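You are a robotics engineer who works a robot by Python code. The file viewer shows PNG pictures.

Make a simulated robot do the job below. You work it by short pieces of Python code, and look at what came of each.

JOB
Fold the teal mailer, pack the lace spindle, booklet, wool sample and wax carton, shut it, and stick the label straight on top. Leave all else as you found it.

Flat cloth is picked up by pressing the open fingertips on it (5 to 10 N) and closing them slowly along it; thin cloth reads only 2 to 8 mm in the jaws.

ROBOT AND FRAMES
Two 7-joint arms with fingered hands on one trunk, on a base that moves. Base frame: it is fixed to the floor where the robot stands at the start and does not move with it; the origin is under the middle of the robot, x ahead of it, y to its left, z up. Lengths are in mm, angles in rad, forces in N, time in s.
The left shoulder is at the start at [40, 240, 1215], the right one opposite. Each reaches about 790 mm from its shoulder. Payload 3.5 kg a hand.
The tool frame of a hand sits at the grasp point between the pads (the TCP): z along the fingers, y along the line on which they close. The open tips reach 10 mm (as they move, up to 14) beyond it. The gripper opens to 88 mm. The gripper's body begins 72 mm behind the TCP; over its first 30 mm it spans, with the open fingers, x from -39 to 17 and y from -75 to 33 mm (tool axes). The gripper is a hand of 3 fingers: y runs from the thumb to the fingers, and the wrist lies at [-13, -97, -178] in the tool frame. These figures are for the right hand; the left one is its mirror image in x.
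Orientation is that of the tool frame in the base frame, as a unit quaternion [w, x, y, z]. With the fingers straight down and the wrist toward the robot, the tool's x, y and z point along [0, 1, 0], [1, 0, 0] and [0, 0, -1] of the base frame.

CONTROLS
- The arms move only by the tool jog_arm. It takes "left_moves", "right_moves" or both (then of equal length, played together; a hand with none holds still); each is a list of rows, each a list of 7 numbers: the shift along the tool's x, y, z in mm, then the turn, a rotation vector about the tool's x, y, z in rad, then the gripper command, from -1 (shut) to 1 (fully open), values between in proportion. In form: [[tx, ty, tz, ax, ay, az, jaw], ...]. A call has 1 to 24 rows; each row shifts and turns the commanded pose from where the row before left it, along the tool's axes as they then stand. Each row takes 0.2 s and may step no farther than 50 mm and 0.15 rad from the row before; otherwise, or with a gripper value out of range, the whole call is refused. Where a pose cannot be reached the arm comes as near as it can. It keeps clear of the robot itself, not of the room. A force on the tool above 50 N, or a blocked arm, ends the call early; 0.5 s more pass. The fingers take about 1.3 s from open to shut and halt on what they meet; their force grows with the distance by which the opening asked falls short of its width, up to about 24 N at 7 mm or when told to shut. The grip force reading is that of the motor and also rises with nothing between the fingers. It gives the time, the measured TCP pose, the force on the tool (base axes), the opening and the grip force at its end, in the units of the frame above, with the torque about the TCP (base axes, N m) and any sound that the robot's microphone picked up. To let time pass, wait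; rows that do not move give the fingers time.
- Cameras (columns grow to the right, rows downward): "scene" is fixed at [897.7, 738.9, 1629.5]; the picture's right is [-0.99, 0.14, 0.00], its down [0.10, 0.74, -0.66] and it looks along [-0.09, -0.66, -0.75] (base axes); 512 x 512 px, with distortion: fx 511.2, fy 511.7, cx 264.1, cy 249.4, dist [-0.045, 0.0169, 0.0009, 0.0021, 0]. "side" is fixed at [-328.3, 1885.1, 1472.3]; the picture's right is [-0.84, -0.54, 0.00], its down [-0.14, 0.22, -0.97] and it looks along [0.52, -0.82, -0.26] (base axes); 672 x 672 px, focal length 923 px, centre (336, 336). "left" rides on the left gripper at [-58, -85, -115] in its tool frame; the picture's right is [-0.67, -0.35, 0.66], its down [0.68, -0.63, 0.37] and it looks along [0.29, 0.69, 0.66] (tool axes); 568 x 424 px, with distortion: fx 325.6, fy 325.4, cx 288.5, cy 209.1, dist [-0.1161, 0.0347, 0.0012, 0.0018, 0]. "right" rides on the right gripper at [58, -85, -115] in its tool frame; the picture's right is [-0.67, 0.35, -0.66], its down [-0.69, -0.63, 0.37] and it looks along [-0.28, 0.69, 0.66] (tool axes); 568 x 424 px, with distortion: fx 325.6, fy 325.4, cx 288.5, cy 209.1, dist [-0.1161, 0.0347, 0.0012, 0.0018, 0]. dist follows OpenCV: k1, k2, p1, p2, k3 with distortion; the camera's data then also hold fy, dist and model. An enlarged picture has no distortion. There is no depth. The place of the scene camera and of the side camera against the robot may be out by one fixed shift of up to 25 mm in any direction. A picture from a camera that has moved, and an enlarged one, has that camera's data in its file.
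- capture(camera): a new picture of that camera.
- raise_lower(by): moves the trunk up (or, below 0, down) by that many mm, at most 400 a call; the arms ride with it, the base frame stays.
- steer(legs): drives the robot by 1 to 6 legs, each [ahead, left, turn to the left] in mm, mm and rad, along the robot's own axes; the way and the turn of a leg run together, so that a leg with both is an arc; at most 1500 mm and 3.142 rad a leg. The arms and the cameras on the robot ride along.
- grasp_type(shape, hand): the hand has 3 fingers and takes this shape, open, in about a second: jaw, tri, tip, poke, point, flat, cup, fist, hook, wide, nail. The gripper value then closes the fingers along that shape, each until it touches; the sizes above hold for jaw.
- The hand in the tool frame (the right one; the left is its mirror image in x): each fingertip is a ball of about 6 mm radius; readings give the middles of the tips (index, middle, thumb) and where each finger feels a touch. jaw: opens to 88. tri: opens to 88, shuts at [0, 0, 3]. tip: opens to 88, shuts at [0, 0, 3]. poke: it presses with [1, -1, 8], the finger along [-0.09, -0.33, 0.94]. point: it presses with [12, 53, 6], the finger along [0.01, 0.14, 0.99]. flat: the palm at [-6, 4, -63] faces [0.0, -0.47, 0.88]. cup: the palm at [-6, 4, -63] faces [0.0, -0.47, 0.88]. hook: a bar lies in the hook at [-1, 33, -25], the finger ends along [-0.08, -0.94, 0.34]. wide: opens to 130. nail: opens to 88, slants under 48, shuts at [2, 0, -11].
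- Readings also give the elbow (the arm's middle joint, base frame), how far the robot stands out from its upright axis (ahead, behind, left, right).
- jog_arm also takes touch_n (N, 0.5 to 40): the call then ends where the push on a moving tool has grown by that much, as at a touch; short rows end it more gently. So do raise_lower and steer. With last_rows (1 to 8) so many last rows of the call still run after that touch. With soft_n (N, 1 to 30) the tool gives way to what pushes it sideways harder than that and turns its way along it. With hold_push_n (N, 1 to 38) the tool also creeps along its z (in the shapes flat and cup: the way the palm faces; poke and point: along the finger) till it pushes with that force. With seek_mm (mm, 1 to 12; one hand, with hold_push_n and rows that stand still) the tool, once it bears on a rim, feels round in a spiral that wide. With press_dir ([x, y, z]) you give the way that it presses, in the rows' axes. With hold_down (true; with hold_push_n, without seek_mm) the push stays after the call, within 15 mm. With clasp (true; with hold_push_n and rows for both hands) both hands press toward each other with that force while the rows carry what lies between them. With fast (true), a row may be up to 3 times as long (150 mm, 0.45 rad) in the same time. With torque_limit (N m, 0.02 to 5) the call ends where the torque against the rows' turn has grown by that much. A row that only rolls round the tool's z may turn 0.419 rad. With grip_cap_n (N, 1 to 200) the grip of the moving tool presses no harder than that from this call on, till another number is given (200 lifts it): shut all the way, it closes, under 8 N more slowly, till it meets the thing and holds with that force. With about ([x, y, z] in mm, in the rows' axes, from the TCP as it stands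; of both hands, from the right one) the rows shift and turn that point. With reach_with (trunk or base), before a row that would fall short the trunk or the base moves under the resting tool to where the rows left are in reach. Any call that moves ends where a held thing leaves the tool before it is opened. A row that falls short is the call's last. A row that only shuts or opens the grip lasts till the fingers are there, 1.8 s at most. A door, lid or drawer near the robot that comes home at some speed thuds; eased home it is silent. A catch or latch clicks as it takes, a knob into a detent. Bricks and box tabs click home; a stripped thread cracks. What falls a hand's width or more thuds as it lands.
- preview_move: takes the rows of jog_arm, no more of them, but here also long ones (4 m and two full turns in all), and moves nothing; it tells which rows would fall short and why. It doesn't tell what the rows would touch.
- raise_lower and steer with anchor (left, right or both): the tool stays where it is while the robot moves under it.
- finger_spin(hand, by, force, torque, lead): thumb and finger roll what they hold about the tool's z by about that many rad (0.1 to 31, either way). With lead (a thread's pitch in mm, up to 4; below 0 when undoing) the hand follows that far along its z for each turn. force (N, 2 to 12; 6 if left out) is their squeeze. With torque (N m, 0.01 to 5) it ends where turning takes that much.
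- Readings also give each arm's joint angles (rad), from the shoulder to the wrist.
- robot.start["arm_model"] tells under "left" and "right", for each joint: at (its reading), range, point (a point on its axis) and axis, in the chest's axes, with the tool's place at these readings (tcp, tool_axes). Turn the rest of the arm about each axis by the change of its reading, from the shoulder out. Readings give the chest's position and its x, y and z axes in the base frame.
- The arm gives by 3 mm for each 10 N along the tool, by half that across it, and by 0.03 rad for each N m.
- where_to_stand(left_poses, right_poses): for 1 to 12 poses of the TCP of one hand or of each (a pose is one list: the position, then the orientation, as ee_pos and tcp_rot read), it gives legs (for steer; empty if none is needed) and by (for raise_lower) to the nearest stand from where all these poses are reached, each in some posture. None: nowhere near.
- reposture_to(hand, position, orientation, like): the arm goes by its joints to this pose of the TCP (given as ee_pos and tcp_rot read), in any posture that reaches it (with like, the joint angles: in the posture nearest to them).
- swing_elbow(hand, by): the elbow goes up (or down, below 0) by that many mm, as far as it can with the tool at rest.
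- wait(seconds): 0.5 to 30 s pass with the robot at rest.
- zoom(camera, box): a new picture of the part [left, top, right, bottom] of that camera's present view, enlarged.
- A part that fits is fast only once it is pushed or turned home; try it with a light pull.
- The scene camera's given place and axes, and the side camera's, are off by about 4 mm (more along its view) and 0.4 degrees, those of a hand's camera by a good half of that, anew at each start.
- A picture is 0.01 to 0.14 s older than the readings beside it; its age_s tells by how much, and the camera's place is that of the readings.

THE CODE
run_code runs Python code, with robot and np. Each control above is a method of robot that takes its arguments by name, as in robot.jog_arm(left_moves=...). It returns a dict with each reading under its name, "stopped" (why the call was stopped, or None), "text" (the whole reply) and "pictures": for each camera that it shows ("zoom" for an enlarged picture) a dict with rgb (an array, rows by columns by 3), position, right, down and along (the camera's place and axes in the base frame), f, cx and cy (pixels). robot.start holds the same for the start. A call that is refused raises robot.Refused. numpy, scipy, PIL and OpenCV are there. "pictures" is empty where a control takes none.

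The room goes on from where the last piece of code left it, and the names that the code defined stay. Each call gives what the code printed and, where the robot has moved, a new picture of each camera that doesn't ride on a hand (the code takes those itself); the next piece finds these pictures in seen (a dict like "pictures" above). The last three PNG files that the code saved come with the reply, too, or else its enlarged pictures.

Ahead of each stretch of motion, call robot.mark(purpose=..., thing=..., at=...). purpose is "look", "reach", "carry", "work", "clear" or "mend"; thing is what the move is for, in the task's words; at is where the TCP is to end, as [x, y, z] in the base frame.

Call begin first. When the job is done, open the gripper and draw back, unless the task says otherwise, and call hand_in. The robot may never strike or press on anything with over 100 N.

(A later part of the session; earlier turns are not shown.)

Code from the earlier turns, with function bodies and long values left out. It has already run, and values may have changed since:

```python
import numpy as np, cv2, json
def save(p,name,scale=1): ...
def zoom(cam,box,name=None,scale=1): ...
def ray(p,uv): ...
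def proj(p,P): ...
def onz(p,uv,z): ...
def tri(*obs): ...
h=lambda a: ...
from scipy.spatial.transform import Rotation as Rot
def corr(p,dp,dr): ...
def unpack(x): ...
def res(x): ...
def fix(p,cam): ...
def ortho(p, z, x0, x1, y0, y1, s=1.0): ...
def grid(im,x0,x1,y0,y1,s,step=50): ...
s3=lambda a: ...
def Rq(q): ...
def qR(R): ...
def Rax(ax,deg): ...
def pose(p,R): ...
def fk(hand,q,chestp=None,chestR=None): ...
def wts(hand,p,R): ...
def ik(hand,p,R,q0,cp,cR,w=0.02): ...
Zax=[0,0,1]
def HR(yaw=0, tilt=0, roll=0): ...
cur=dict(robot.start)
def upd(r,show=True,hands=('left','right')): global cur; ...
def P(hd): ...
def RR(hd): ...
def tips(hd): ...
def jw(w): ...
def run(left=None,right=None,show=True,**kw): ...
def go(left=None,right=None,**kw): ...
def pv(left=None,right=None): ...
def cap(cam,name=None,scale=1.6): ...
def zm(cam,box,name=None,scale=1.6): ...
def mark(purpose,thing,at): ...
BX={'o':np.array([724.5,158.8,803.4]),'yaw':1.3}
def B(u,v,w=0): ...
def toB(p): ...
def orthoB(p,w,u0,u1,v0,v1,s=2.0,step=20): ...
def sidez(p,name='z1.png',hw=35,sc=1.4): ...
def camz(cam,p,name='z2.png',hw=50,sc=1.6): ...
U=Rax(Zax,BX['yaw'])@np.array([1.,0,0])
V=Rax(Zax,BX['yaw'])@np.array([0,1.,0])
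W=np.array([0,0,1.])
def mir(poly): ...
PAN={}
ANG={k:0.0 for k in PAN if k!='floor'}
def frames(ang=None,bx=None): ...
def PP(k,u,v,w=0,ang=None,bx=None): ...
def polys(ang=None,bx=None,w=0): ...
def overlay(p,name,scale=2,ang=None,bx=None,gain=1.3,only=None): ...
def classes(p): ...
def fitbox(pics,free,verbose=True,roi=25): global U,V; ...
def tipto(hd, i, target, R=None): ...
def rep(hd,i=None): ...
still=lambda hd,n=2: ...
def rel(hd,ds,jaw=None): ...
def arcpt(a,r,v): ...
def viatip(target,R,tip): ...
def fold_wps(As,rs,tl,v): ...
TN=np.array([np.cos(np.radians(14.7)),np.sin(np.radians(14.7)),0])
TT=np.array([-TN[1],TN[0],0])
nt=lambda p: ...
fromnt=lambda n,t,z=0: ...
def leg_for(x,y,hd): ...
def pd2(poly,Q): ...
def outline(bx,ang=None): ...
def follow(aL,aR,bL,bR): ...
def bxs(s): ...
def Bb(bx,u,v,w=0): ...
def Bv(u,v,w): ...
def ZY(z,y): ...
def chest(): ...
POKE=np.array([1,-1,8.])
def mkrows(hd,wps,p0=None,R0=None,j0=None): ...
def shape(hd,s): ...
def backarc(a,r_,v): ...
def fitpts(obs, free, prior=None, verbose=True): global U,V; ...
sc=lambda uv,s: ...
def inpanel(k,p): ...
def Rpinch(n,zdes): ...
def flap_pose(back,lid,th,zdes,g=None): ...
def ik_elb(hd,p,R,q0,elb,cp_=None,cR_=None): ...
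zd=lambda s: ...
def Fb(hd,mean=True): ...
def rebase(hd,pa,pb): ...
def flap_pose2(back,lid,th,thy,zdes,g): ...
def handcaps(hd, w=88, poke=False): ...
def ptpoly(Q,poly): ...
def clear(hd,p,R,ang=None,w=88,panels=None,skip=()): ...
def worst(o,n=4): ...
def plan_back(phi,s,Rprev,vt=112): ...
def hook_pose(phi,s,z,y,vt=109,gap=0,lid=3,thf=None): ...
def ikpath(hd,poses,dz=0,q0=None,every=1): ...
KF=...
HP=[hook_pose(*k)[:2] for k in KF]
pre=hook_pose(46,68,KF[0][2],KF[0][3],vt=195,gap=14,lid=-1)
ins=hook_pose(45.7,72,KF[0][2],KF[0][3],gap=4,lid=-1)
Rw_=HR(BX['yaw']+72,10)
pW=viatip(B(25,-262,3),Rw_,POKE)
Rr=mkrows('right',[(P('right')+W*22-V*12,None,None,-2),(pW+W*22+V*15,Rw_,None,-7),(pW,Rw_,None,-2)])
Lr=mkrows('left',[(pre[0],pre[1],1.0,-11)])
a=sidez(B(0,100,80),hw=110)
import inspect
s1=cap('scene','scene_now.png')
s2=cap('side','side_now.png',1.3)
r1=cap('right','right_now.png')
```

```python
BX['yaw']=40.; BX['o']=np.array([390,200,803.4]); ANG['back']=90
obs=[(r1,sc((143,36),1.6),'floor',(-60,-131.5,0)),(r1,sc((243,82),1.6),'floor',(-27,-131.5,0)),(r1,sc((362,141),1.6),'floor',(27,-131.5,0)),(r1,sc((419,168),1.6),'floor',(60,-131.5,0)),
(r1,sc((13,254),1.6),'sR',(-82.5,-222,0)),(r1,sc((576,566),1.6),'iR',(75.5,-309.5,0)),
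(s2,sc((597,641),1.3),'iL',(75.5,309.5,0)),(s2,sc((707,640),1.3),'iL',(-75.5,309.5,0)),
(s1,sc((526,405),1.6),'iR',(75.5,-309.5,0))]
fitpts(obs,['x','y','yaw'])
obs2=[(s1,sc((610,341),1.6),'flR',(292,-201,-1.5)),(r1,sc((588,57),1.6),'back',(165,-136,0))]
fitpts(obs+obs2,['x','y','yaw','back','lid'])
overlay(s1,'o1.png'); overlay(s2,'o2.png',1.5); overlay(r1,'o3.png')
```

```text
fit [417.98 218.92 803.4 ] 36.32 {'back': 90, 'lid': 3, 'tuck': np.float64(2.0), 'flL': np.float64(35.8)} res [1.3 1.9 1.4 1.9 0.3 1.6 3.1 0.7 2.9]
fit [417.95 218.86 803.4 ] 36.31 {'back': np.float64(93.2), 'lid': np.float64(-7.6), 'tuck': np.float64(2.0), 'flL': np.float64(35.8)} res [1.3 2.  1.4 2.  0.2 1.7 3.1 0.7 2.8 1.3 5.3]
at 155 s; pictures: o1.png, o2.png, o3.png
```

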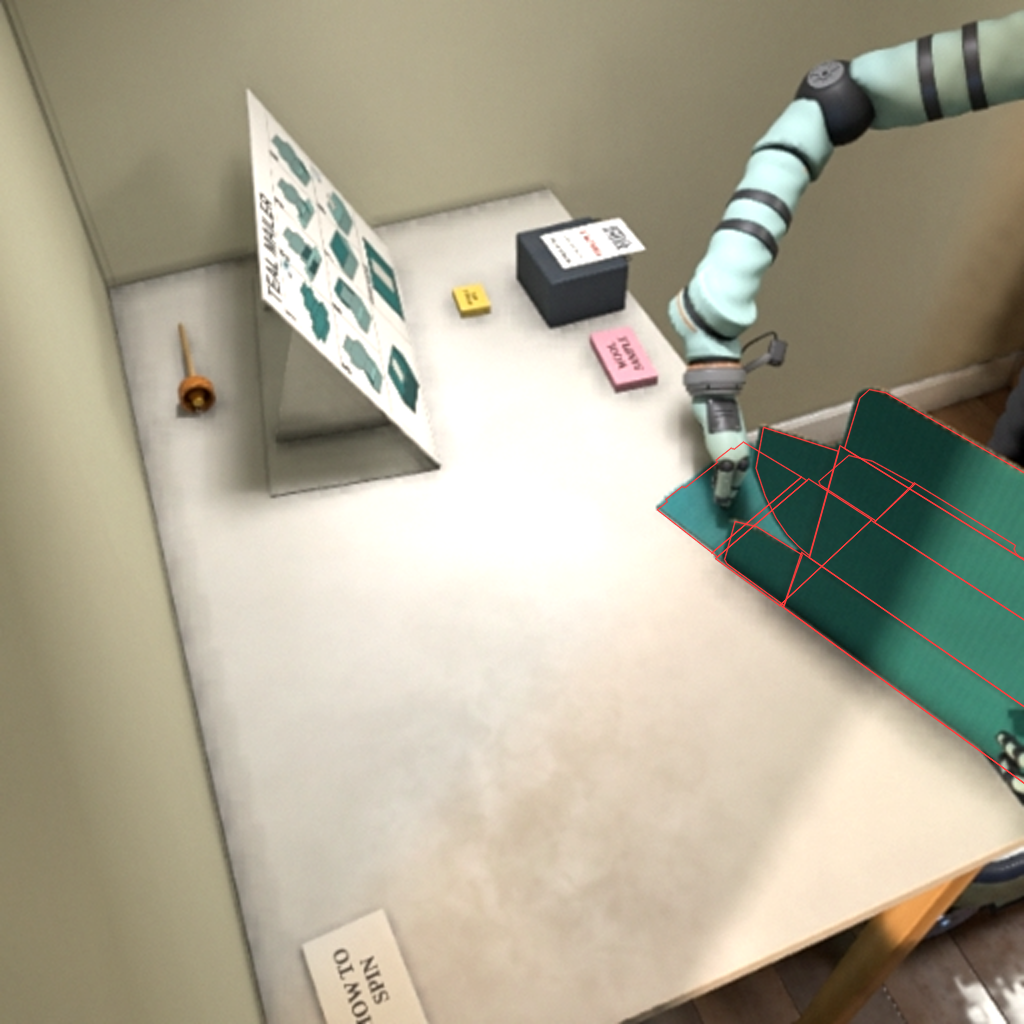

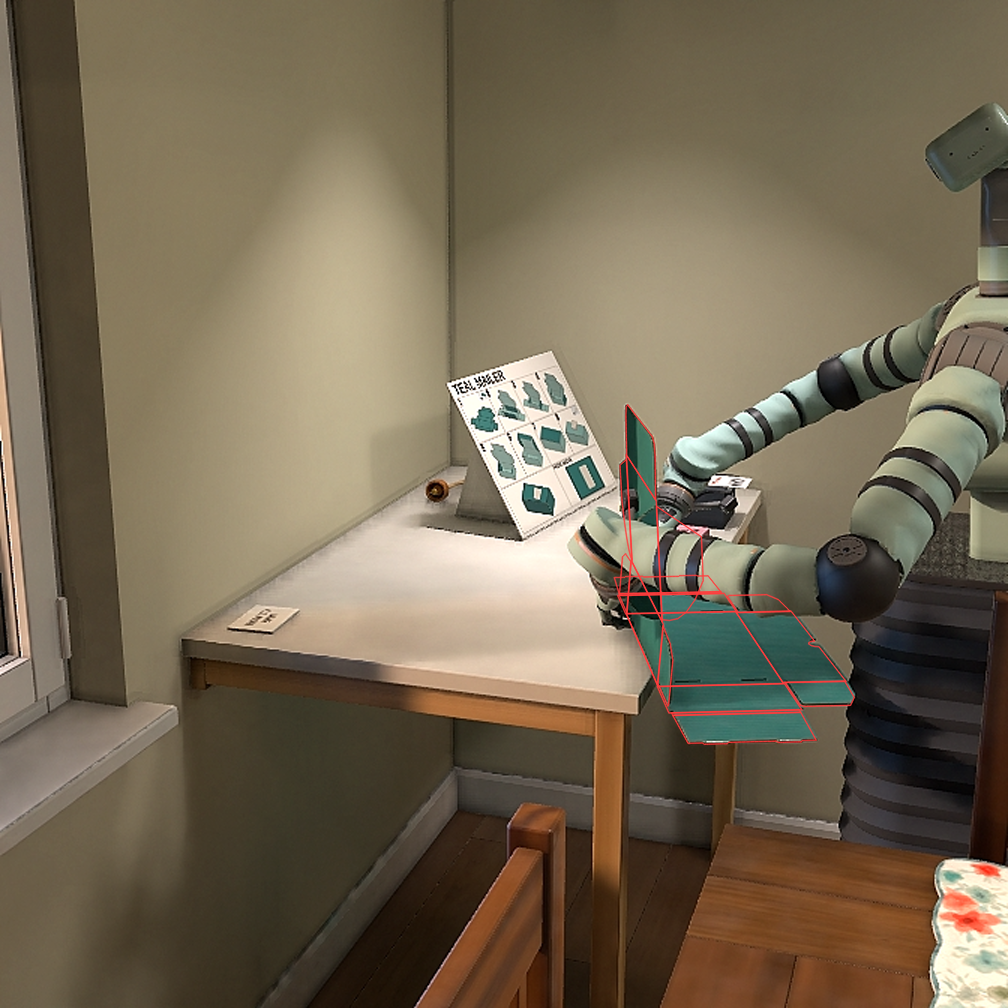

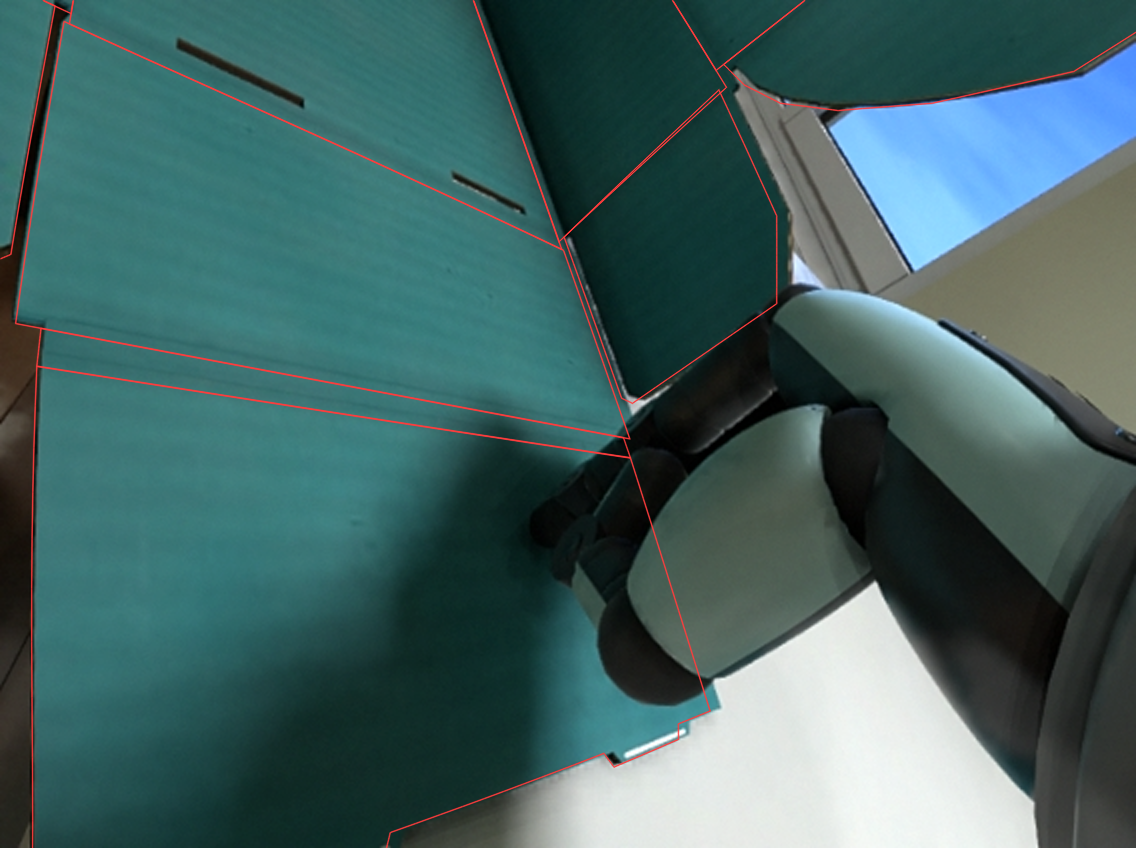

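```python
ANG['back']=88; ANG['lid']=0
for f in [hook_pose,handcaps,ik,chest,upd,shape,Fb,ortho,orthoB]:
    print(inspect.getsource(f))
print(KF)
rep('left');rep('right')
print(toB(P('left')), [ (np.array([U,V,W])@RR('left')[:,i]).round(2) for i in range(3)])
print(worst(clear('left',P('left'),RR('left')),8))
print({k:v for k,v in cur.items() if k not in('pictures','text')})
```

```text
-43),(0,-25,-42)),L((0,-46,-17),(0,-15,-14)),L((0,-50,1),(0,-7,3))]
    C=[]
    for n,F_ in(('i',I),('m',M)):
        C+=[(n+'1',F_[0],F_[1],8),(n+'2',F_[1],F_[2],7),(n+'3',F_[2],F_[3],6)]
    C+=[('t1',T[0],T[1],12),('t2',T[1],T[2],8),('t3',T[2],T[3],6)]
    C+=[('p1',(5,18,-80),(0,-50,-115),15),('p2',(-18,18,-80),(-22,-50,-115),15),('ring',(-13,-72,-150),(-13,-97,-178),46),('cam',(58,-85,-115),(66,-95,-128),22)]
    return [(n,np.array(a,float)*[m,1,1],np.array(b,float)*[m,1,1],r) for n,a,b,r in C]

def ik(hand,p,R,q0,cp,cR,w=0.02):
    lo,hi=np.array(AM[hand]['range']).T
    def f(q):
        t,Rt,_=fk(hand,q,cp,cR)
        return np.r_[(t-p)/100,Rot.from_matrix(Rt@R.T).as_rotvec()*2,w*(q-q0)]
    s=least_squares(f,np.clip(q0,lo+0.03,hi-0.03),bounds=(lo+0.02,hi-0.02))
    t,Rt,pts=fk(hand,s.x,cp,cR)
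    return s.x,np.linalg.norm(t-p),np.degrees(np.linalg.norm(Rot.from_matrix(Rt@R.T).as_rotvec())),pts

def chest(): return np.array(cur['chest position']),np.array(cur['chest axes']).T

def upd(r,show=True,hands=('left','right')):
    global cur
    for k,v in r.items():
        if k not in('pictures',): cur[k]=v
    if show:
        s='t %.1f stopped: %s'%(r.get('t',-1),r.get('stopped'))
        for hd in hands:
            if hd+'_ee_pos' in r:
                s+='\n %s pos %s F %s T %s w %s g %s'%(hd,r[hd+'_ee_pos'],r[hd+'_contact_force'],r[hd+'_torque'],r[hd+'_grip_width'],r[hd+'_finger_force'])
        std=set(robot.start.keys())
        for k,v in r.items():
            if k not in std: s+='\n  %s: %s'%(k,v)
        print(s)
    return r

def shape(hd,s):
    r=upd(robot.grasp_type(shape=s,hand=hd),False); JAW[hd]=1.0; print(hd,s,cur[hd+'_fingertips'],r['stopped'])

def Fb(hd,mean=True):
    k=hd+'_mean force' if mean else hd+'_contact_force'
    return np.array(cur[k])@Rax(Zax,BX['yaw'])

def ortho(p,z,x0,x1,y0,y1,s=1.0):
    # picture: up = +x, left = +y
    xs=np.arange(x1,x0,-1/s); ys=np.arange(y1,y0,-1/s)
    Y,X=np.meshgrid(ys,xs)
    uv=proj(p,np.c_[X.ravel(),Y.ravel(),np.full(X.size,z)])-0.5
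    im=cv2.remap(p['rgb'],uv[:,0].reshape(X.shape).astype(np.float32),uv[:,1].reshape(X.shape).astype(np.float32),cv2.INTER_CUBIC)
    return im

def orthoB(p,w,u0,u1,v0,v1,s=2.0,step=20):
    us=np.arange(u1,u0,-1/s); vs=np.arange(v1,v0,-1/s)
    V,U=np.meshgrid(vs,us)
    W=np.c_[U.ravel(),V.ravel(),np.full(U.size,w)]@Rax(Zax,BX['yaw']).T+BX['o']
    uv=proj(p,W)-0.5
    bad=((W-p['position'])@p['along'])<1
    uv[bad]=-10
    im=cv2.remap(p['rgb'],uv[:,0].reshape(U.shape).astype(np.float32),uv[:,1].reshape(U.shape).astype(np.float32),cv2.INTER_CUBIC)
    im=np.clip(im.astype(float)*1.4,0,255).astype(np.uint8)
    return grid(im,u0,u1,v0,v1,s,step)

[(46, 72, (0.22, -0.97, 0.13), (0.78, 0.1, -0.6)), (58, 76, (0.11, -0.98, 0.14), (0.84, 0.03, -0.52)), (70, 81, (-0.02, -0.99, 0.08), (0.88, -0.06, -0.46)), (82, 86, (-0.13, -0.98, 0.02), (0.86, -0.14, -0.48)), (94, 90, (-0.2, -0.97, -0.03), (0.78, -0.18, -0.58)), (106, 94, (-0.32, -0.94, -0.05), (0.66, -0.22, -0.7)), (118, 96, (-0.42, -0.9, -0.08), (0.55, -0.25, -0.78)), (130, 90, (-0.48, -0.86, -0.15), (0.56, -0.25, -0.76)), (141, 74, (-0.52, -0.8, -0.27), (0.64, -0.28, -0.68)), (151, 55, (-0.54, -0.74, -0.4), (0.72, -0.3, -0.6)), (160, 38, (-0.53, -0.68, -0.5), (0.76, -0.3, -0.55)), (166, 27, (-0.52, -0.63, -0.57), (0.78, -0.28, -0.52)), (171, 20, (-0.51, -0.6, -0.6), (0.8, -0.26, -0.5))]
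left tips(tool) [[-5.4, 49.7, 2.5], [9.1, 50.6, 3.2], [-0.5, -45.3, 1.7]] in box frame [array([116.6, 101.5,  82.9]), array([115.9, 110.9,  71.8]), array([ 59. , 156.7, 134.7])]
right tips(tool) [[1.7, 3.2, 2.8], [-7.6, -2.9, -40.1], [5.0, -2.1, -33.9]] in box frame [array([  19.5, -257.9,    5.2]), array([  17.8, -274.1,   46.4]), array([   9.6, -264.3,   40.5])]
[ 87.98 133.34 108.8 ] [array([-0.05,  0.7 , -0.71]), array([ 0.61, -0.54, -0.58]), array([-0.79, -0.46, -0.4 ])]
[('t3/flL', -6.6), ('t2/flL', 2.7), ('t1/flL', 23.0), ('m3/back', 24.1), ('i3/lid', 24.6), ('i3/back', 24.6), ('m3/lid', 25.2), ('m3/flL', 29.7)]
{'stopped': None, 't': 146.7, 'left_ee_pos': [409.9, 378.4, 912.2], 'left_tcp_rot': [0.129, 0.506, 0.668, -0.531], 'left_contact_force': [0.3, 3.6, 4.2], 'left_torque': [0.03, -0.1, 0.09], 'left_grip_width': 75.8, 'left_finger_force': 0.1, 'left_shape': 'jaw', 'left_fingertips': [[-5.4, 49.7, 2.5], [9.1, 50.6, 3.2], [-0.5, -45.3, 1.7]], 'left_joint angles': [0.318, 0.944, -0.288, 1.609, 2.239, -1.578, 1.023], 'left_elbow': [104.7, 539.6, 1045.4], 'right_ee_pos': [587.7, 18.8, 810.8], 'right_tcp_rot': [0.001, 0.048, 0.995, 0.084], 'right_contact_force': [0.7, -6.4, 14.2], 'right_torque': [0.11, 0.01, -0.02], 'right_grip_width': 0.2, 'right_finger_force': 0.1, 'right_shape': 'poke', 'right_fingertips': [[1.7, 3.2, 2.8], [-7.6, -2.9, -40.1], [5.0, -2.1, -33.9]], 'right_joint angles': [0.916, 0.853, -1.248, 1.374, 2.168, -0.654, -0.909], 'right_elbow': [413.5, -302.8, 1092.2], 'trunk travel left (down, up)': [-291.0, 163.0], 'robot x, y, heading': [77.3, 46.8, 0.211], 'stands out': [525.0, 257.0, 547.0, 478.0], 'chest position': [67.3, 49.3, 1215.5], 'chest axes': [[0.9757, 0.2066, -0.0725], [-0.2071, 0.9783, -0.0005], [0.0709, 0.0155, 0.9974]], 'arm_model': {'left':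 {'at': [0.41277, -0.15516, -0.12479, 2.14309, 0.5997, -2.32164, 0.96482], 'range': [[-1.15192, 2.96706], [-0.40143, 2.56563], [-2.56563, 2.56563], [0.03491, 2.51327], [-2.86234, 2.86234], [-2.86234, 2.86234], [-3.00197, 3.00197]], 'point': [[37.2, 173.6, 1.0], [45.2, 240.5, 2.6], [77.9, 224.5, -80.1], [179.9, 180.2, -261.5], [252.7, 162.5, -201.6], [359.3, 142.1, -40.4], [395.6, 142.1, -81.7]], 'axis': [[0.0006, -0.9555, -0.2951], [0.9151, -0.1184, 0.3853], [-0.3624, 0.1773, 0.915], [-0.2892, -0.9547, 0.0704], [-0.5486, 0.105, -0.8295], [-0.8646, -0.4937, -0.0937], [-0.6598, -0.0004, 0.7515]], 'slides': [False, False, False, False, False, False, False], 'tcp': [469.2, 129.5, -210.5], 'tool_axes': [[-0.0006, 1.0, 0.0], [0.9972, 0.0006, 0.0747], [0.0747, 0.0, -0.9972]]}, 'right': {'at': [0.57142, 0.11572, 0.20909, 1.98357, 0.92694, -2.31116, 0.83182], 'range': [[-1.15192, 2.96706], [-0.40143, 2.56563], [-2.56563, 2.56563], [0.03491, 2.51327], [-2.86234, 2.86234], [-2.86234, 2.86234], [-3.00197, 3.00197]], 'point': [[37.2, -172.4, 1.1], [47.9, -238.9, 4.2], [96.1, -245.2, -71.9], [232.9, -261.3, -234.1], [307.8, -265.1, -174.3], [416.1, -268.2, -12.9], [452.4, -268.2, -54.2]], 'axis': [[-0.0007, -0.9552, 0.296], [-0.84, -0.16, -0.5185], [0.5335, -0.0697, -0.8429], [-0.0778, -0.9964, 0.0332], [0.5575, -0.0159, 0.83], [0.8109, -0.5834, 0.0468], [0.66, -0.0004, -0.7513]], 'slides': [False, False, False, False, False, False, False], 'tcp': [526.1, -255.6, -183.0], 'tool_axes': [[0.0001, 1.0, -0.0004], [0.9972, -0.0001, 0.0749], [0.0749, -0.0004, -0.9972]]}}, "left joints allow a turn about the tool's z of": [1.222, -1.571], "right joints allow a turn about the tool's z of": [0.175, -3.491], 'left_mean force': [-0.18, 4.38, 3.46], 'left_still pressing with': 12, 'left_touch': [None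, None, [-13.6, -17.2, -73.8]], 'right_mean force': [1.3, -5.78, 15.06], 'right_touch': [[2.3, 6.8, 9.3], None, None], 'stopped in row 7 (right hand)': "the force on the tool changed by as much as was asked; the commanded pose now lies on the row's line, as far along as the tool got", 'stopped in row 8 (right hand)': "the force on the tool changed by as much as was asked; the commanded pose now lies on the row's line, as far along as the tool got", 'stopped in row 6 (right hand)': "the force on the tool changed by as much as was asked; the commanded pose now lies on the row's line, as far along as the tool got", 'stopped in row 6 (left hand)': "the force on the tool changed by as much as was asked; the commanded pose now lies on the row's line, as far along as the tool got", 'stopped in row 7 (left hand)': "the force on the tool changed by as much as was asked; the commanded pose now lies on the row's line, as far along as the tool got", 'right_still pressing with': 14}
at 155 s; pictures: none, as the robot has not moved
```

```python
l1=cap('left','left_now.png')
overlay(l1,'o1.png')
z=sidez(P('left')+[0,0,40],'z1.png',hw=70,sc=1.4)
z2=zm('scene',[412,300,512,420],'z2.png',1.6)
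```

```text
at 160 s; pictures: o1.png, z1.png, z2.png
```

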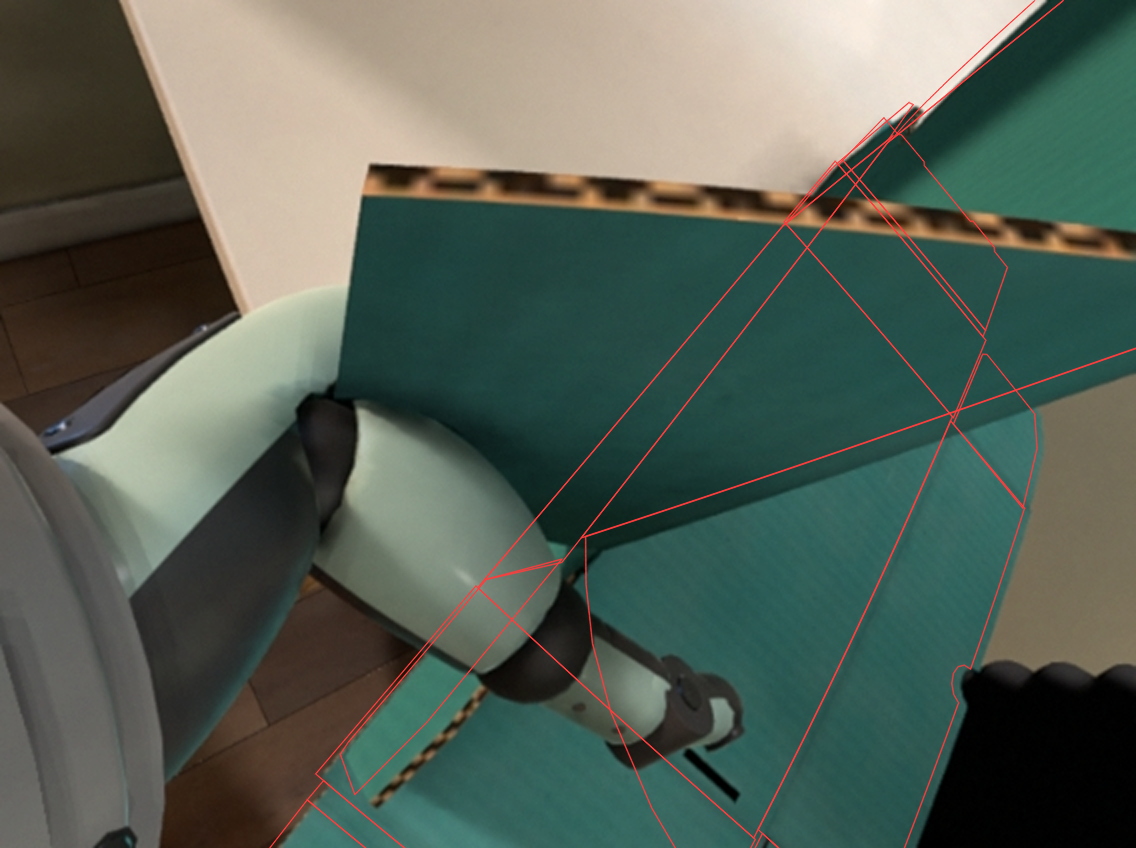

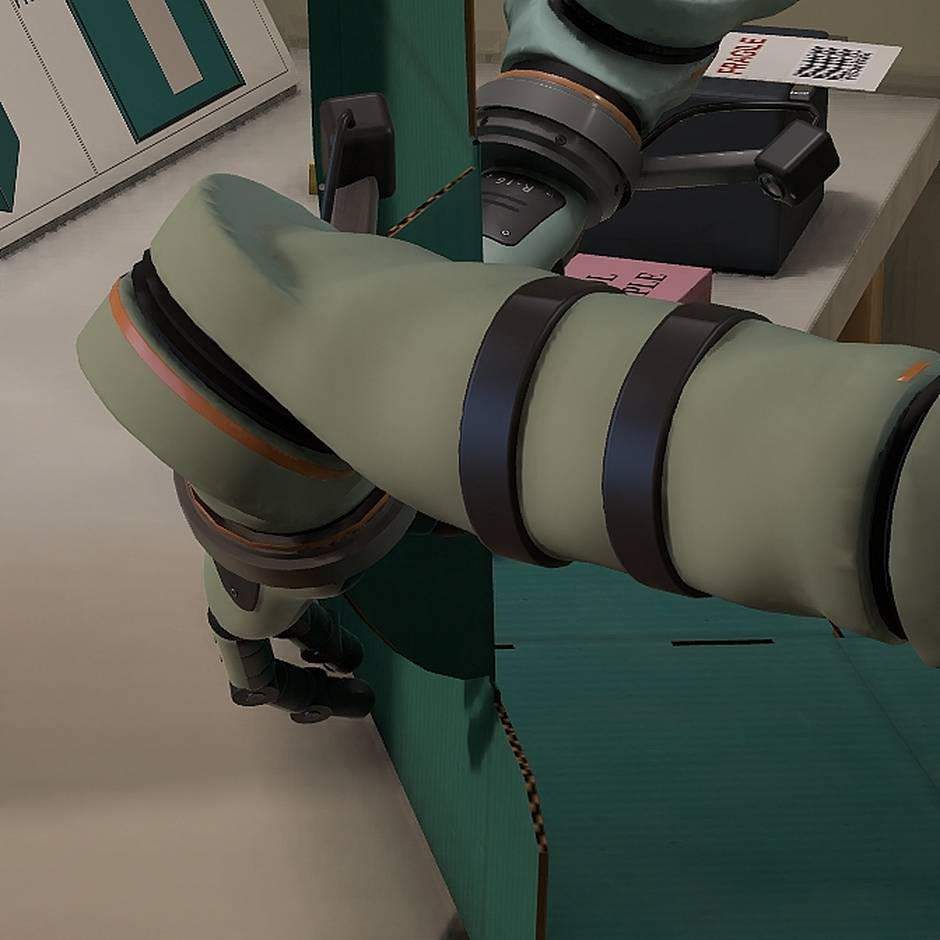

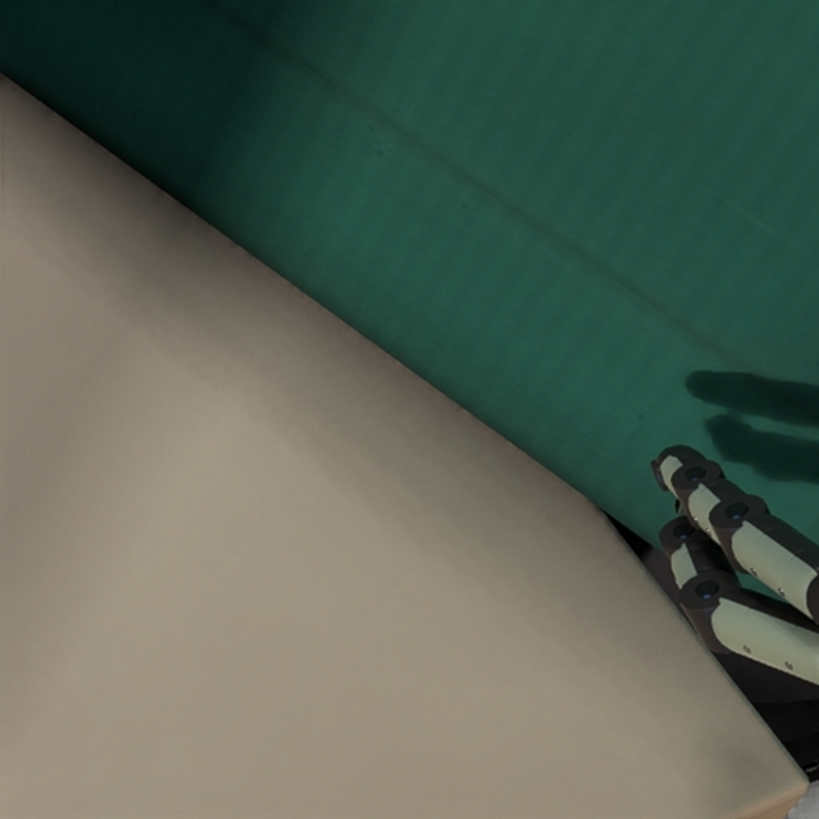

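```python
ANG['flL']=-50
fitpts([(l1,sc((367,180),2),'flL',(292,201,-1.5)),(l1,sc((600,548),2),'lid',(168,127,0)),(s1,sc((610,341),1.6),'flR',(292,-201,-1.5))],['flL','back'])
def RB(): return Rax(Zax,BX['yaw'])
def slerp(R0,R1,t): return R0@Rot.from_rotvec(Rot.from_matrix(R0.T@R1).as_rotvec()*t).as_matrix()
def poses_of(hd,wps):
    out=[];p=P(hd);R=RR(hd)
    for r in mkrows(hd,wps):
        p=p+R@np.array(r[:3]);R=R@Rot.from_rotvec(r[3:6]).as_matrix();out.append((p,R,r[6]))
    return out
R0=RR('left'); R1=HR(BX['yaw']-35,0)
wps=[(B(135,195,118),R0,1),(B(140,270,125),slerp(R0,R1,0.3),1),(B(70,265,110),slerp(R0,R1,0.7),0.2),(B(35,170,70),R1,-0.7),(B(55,108,22),R1,-1),(B(66,105,14),R1,-1)]
ps=poses_of('left',wps)
for p,R,j in ps:
    a=dict(ANG); a.update(back=46,flL=-25); b=dict(a); b['flL']=20
    print(toB(p).round(),round(j,1),worst(clear('left',p,R,a,(j+1)*44),2),worst(clear('left',p,R,b,(j+1)*44),1))
qs=ikpath('left',[(p,R) for p,R,j in ps],every=2)
pv(left=wps);
```

```text
fit [417.95 218.86 803.4 ] 36.31 {'back': np.float64(89.0), 'tuck': np.float64(2.0), 'flL': np.float64(-55.0)} res [0.3 2.2 1.8]
[104. 154. 112.] 1.0 [('m2/flL', 5.0), ('m1/flL', 5.3)] [('p2/flL', -10.0)]
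[119. 174. 115.] 1.0 [('m2/flL', 5.4), ('m1/flL', 5.7)] [('p1/flL', -8.9)]
[135. 195. 118.] 1.0 [('m2/flL', 5.8), ('m1/flL', 6.1)] [('i3/flL', -0.7)]
[137. 220. 120.] 1.0 [('m2/flL', 19.1), ('m3/flL', 20.1)] [('i3/flL', 7.8)]
[138. 245. 123.] 1.0 [('i2/flL', 34.5), ('i3/flL', 35.5)] [('i3/flL', 22.5)]
[140. 270. 125.] 1.0 [('i2/flL', 53.7), ('i3/flL', 53.9)] [('i3/flL', 41.2)]
[123. 269. 121.] 0.8 [('i2/flL', 64.2), ('i3/ebL', 64.8)] [('i2/flL', 39.3)]
[105. 267. 117.] 0.6 [('i3/ebL', 59.9), ('m3/ebL', 60.4)] [('i2/flL', 44.1)]
[ 88. 266. 114.] 0.4 [('i3/ebL', 60.4), ('m3/ebL', 60.5)] [('i1/flL', 53.1)]
[ 70. 265. 110.] 0.2 [('m3/ebL', 65.8), ('i3/ebL', 66.4)] [('m3/ebL', 65.8)]
[ 61. 241. 100.] -0.0 [('m3/ebL', 56.4), ('m2/ebL', 59.7)] [('m3/ebL', 56.4)]
[ 53. 217.  90.] -0.2 [('m3/ebL', 55.9), ('m2/ebL', 56.4)] [('m1/flL', 55.9)]
[ 44. 194.  80.] -0.5 [('m3/ebL', 59.3), ('m2/ebL', 59.5)] [('m1/flL', 58.3)]
[ 35. 170.  70.] -0.7 [('m3/sL', 61.0), ('i3/sL', 61.1)] [('m3/sL', 61.0)]
[ 42. 149.  54.] -0.8 [('m3/sL', 45.0), ('i3/sL', 45.1)] [('m3/sL', 45.0)]
[ 48. 129.  38.] -0.9 [('m3/floor', 29.0), ('i3/floor', 29.0)] [('m3/floor', 29.0)]
[ 55. 108.  22.] -1.0 [('i3/floor', 13.0), ('m3/floor', 13.0)] [('i3/floor', 13.0)]
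[ 66. 105.  14.] -1.0 [('m2/back', 4.0), ('i3/floor', 5.0)] [('m2/back', 4.0)]
[104. 154. 112.] err 0.0 0.0 [ 0.34  0.96 -0.27  1.52  2.3  -1.64  0.97] elb [-60. 448. 247.] wr [185. 297. 231.] sw 465
[135. 195. 118.] err 0.0 0.0 [ 0.39  1.   -0.26  1.34  2.41 -1.76  0.9 ] elb [-48. 448. 261.] wr [216. 338. 237.] sw 495
[138. 245. 123.] err 0.0 0.0 [ 0.26  1.09 -0.13  1.47  2.29 -1.71  0.77] elb [-70. 480. 277.] wr [197. 373. 269.] sw 475
[123. 269. 121.] err 0.0 0.0 [ 0.07  1.12  0.02  1.69  2.09 -1.6   0.69] elb [-105.  507.  280.] wr [153. 381. 288.] sw 433
[ 88. 266. 114.] err 0.0 0.0 [-0.13  1.07  0.15  1.99  1.8  -1.49  0.7 ] elb [-151.  523.  268.] wr [ 86. 362. 293.] sw 368
[ 61. 241. 100.] err 0.0 0.0 [-0.2   0.96  0.12  2.22  1.46 -1.46  0.76] elb [-180.  516.  241.] wr [ 29. 323. 283.] sw 313
[ 44. 194.  80.] err 0.0 0.0 [-0.16  0.8  -0.07  2.35  1.08 -1.51  0.84] elb [-190.  484.  200.] wr [-15. 265. 261.] sw 281
[ 42. 149.  54.] err 0.0 0.0 [-0.09  0.66 -0.24  2.31  0.81 -1.53  0.85] elb [-191.  444.  166.] wr [-30. 215. 232.] sw 290
[ 55. 108.  22.] err 0.0 0.0 [ 0.01  0.55 -0.35  2.15  0.68 -1.48  0.84] elb [-178.  406.  147.] wr [-17. 174. 200.] sw 329
[ 66. 105.  14.] err 0.0 0.0 [ 0.03  0.55 -0.35  2.1   0.68 -1.44  0.82] elb [-171.  401.  147.] wr [ -6. 171. 192.] sw 343
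18 rows: every row is in reach
left fingertips at the last pose, as now bent (base frame): [[457.0, 336.0, 813.0], [457.0, 350.0, 812.0], [361.0, 338.0, 815.0]]
at 162 s; pictures: scene, side
```

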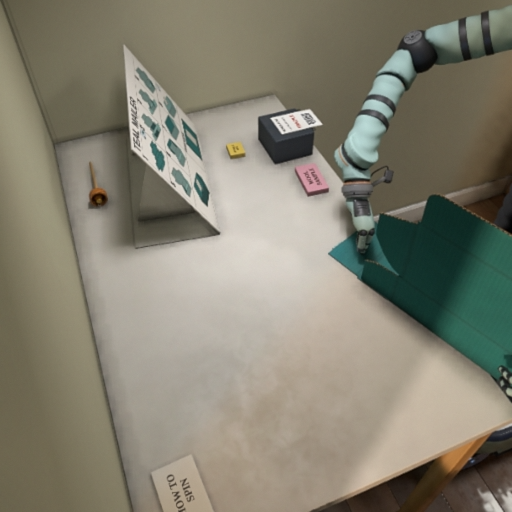

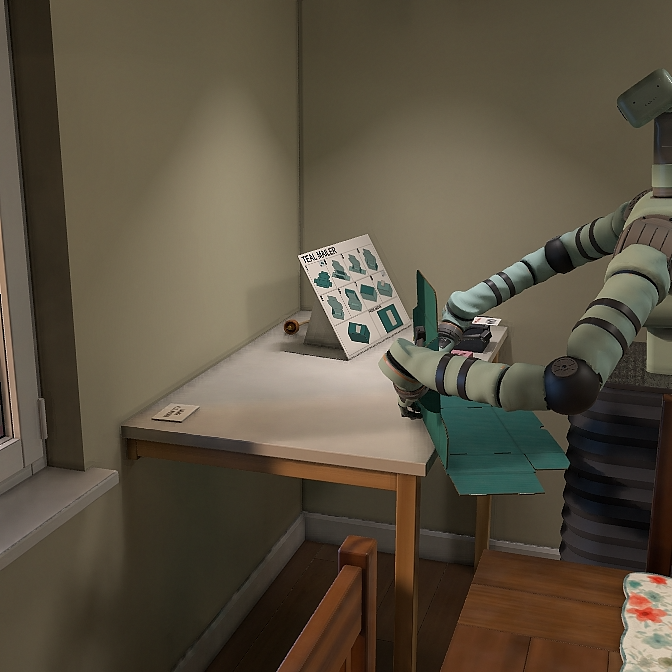

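```python
def elb(hd,ps,every=2,dz=0,q0=None,pr=True):
    cp_,cR_=chest(); q=np.array(cur[hd+'_joint angles']) if q0 is None else q0; out=[]
    for i,x in enumerate(ps):
        p,R=x[0],x[1]
        q=q.copy(); q[3]=max(q[3],0.5)
        q,e,a,pts=ik(hd,np.array(p,float),R,q,cp_+[0,0,dz],cR_,0.005)
        if pr and (i%every==0 or i==len(ps)-1): print(toB(p).round(),'err',round(e,1),round(a,1),q.round(2),'elb n,t,z',round(pts[3]@TN),round(pts[3]@TT),round(pts[3][2]),'sw',round(np.linalg.norm(pts[5]-pts[1])))
        out.append((q,e,a,pts))
    return out
print(TN,TT, nt(cur['left_elbow']))
for yw,tl in [(-90,0),(-110,10),(-90,15)]:
    R1=HR(BX['yaw']+yw,tl)
    wps=[(B(135,195,118),R0,1),(B(140,250,125),slerp(R0,R1,0.25),1),(B(85,230,105),slerp(R0,R1,0.7),0.2),(B(55,160,65),R1,-0.7),(B(58,108,22),R1,-1)]
    ps=poses_of('left',wps); print(yw,tl,len(ps)); elb('left',ps,3)
```

```text
[0.97 0.25 0.  ] [-0.25  0.97  0.  ] [238.2  495.37]
-90 0 17
[104. 154. 112.] err 0.0 0.0 [ 0.34  0.96 -0.27  1.52  2.3  -1.64  0.97] elb n,t,z 240 500 1051 sw 465
[137. 213. 120.] err 0.0 0.0 [ 0.38  1.02 -0.22  1.34  2.41 -1.8   0.78] elb n,t,z 247 509 1068 sw 496
[129. 246. 121.] err 0.0 0.0 [ 0.29  1.03 -0.09  1.45  2.34 -1.86  0.46] elb n,t,z 226 516 1067 sw 478
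[ 96. 234. 109.] err 0.0 0.0 [ 0.14  0.94  0.04  1.73  2.15 -1.82  0.2 ] elb n,t,z 192 509 1040 sw 424
[ 70. 195.  85.] err 0.0 0.0 [ 0.08  0.78  0.04  1.94  1.89 -1.79 -0.05] elb n,t,z 172 479 1000 sw 379
[ 56. 134.  43.] err 0.0 0.0 [ 0.09  0.57 -0.07  1.97  1.6  -1.72 -0.27] elb n,t,z 172 428 960 sw 372
[ 58. 108.  22.] err 0.0 0.0 [ 0.12  0.5  -0.12  1.9   1.5  -1.68 -0.3 ] elb n,t,z 181 406 949 sw 388
-110 10 19
[104. 154. 112.] err 0.0 0.0 [ 0.34  0.96 -0.27  1.52  2.3  -1.64  0.97] elb n,t,z 240 500 1051 sw 465
[136. 209. 120.] err 0.0 0.0 [ 0.38  1.   -0.22  1.33  2.43 -1.81  0.79] elb n,t,z 248 506 1066 sw 498
[140. 250. 125.] err 0.0 0.0 [ 0.36  1.01 -0.12  1.28  2.48 -1.94  0.47] elb n,t,z 242 510 1068 sw 505
[113. 240. 115.] err 0.0 0.0 [ 0.25  0.94 -0.    1.47  2.39 -1.96  0.18] elb n,t,z 219 503 1044 sw 474
[ 85. 230. 105.] err 0.0 0.0 [ 0.15  0.84  0.1   1.66  2.32 -2.   -0.11] elb n,t,z 194 490 1017 sw 439
[ 63. 177.  75.] err 0.0 0.0 [ 0.13  0.63  0.1   1.8   2.14 -2.03 -0.42] elb n,t,z 186 445 974 sw 411
[ 58. 108.  22.] err 0.0 0.0 [ 0.19  0.4   0.03  1.71  1.87 -1.98 -0.63] elb n,t,z 200 380 941 sw 430
-90 15 18
[104. 154. 112.] err 0.0 0.0 [ 0.34  0.96 -0.27  1.52  2.3  -1.64  0.97] elb n,t,z 240 500 1051 sw 465
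[137. 213. 120.] err 0.0 0.0 [ 0.36  1.01 -0.2   1.35  2.41 -1.78  0.77] elb n,t,z 242 509 1066 sw 494
[131. 247. 122.] err 0.0 0.0 [ 0.24  1.   -0.02  1.45  2.35 -1.81  0.42] elb n,t,z 215 515 1058 sw 478
[103. 237. 112.] err 0.0 0.0 [ 0.1   0.9   0.12  1.66  2.21 -1.77  0.14] elb n,t,z 180 504 1029 sw 438
[ 78. 212.  95.] err 0.0 0.0 [ 0.01  0.74  0.19  1.85  2.06 -1.74 -0.16] elb n,t,z 150 475 993 sw 400
[ 55. 160.  65.] err 0.0 0.0 [-0.04  0.51  0.16  1.96  1.86 -1.7  -0.52] elb n,t,z 132 420 951 sw 376
[ 58. 108.  22.] err 0.0 0.0 [ 0.03  0.36  0.07  1.84  1.67 -1.64 -0.6 ] elb n,t,z 150 377 932 sw 402
at 162 s; pictures: none, as the robot has not moved
```

```python
R1=HR(BX['yaw']-115,5)
wps=[(B(135,195,118),R0,1,25),(B(140,250,125),slerp(R0,R1,0.25),1,25),(B(100,240,112),slerp(R0,R1,0.6),0.5)]
mark('mend','teal mailer',wps[-1][0])
r=go(left=wps)
print(nt(cur['left_elbow']),cur['left_elbow'],cur['left_touch'])
l1=cap('left','left_now.png'); r1=cap('right','right_now.png')
```

```text
t 165.1 stopped: None
 left pos [355.6, 468.3, 913.4] F [1.0, -0.7, -0.1] T [0.01, 0.0, -0.04] w 67.3 g 9.3
 right pos [587.8, 19.2, 810.8] F [1.3, -4.8, 15.2] T [0.12, 0.01, 0.03] w 0.2 g 0.1
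  right_still pressing with: 14
  right_touch: [[3.8, 5.7, 9.5], None, None]
  left joints allow a turn about the tool's z of: [0.524, -2.443]
[217.5  500.39] [83.4, 539.2, 1041.0] [None, None, [-13.6, -17.2, -73.8]]
at 165 s; pictures: scene, side, left_now.png, right_now.png
```

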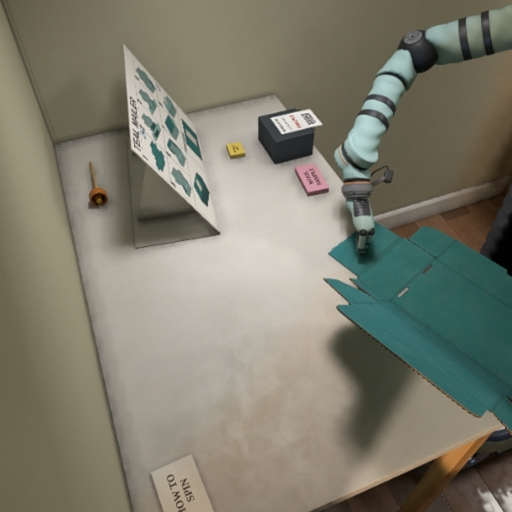

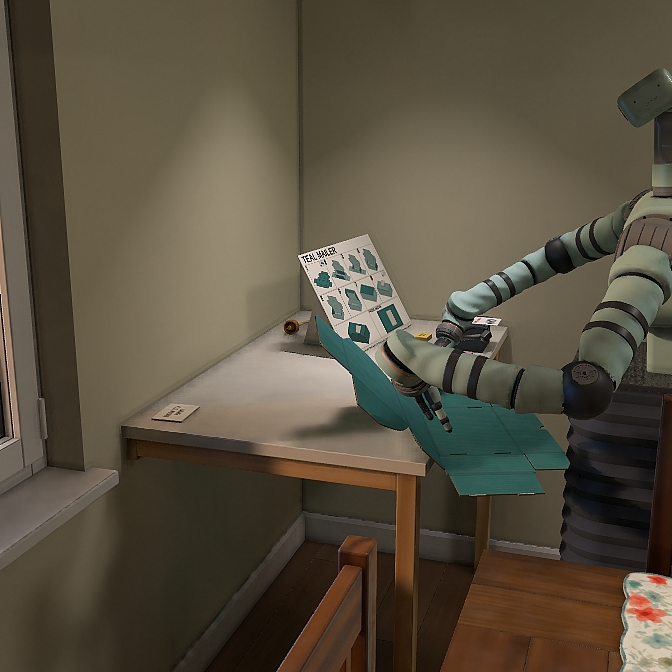

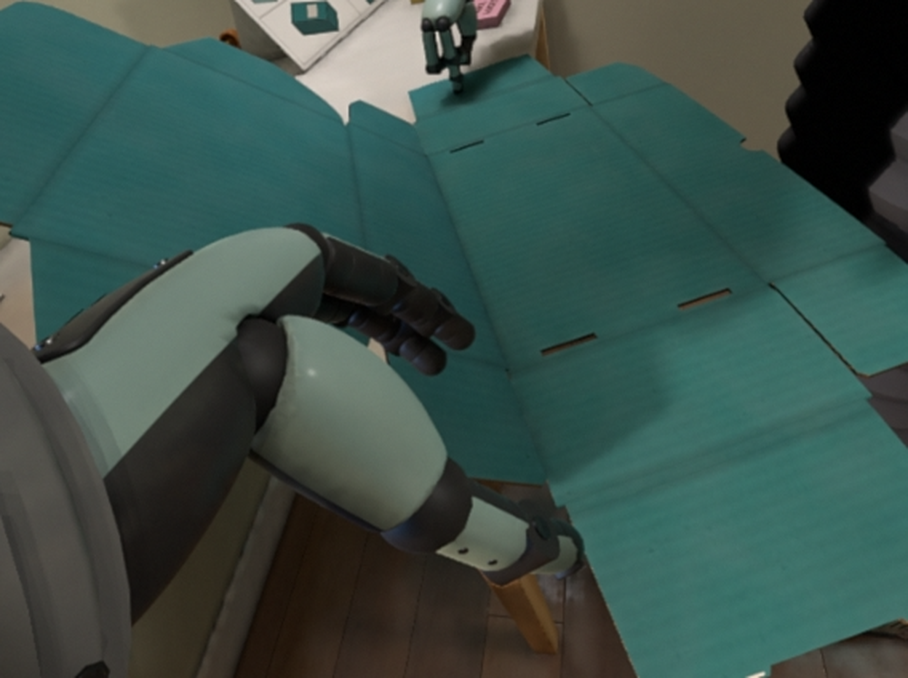

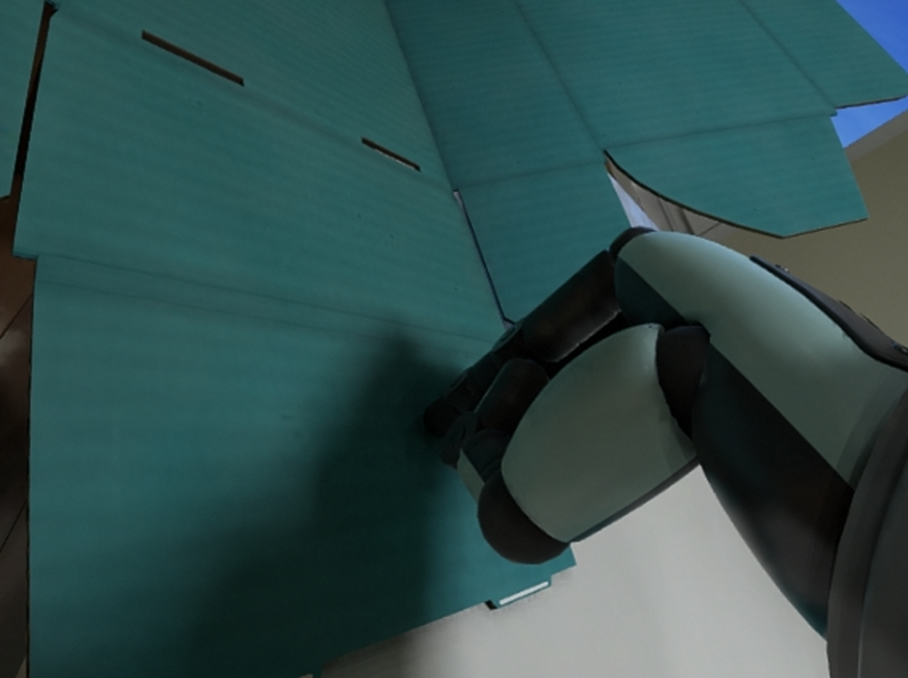

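```python
ANG.update(back=46,flL=-25)
s1=cap('scene')
obs=[(l1,sc((542,353),1.6),'floor',(60,131.5,0)),(l1,sc((596,336),1.6),'floor',(27,131.5,0)),(l1,sc((679,306),1.6),'floor',(-27,131.5,0)),(l1,sc((731,292),1.6),'floor',(-60,131.5,0)),
(r1,sc((143,36),1.6),'floor',(-60,-131.5,0)),(r1,sc((419,168),1.6),'floor',(60,-131.5,0)),(r1,sc((866,219),1.6),'flR',(292,-201,0)),(r1,sc((783,237),1.6),'flR',(236,-201,0)),(r1,sc((606,152),1.6),'back',(165,-136,0)),
(s2:=cap('side'),(391,430),'flL',(236,201,-1.5))]
fitpts(obs,['x','y','yaw','back','flL'])
overlay(l1,'o1.png'); overlay(s2,'o2.png',1.5)
piv=tips('right')[0]; print(toB(piv))
def rotp(p,a,c=piv): return c+Rax(Zax,a)@(np.array(p)-c)
for a in (-20,-22,-24): print(a,nt(rotp(BX['o'],a)),BX['yaw']+a)
wps=[(B(60,165,65),slerp(RR('left'),R1,0.8),-0.6),(B(58,108,22),R1,-1),(B(66,105,15),R1,-1)]
for p,R,j in poses_of('left',wps): print(toB(p).round(),round(j,1),worst(clear('left',p,R,None,(j+1)*44),3))
print(worst(clear('left',B(72,105,14),R1,None,0),6))
```

```text
fit [416.34 216.52 803.4 ] 38.25 {'back': np.float64(44.2), 'tuck': np.float64(2.0), 'flL': np.float64(-11.7)} res [ 3.6  2.5  3.   3.6  3.3  1.4  5.5  3.9  5.  15.3]
[  13.75 -257.3     5.19]
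-20 [543.41 129.36] 18.251074901097518
-22 [552.36 130.24] 16.251074901097518
-24 [561.34 130.81] 14.251074901097518
[ 99. 221. 101.] 0.3 [('m3/ebL', 45.0), ('m2/ebL', 51.8), ('m2/flL', 57.0)]
[ 89. 207.  92.] 0.1 [('m3/ebL', 47.3), ('m2/ebL', 52.2), ('t3/ebL', 56.4)]
[ 79. 193.  83.] -0.2 [('m3/ebL', 49.4), ('t3/ebL', 49.9), ('m2/ebL', 55.6)]
[ 70. 179.  74.] -0.4 [('t3/ebL', 48.8), ('m3/ebL', 50.7), ('m3/back', 54.8)]
[ 60. 165.  65.] -0.6 [('t3/ebL', 48.8), ('m3/ebL', 51.3), ('m3/back', 52.6)]
[ 59. 146.  51.] -0.7 [('t3/ebL', 39.4), ('t3/sL', 40.8), ('m3/back', 41.1)]
[ 59. 127.  36.] -0.9 [('t3/floor', 26.6), ('t3/sL', 26.7), ('m3/floor', 27.8)]
[ 58. 108.  22.] -1.0 [('t3/floor', 12.4), ('i3/floor', 13.5), ('m3/floor', 13.5)]
[ 66. 105.  15.] -1.0 [('t3/floor', 5.4), ('i3/floor', 6.5), ('m3/floor', 6.5)]
[('t3/floor', 4.4), ('m3/back', 4.8), ('i3/floor', 5.5), ('m3/floor', 5.5), ('t3/back', 5.5), ('t2/back', 12.2)]
at 165 s; pictures: o1.png, o2.png
```

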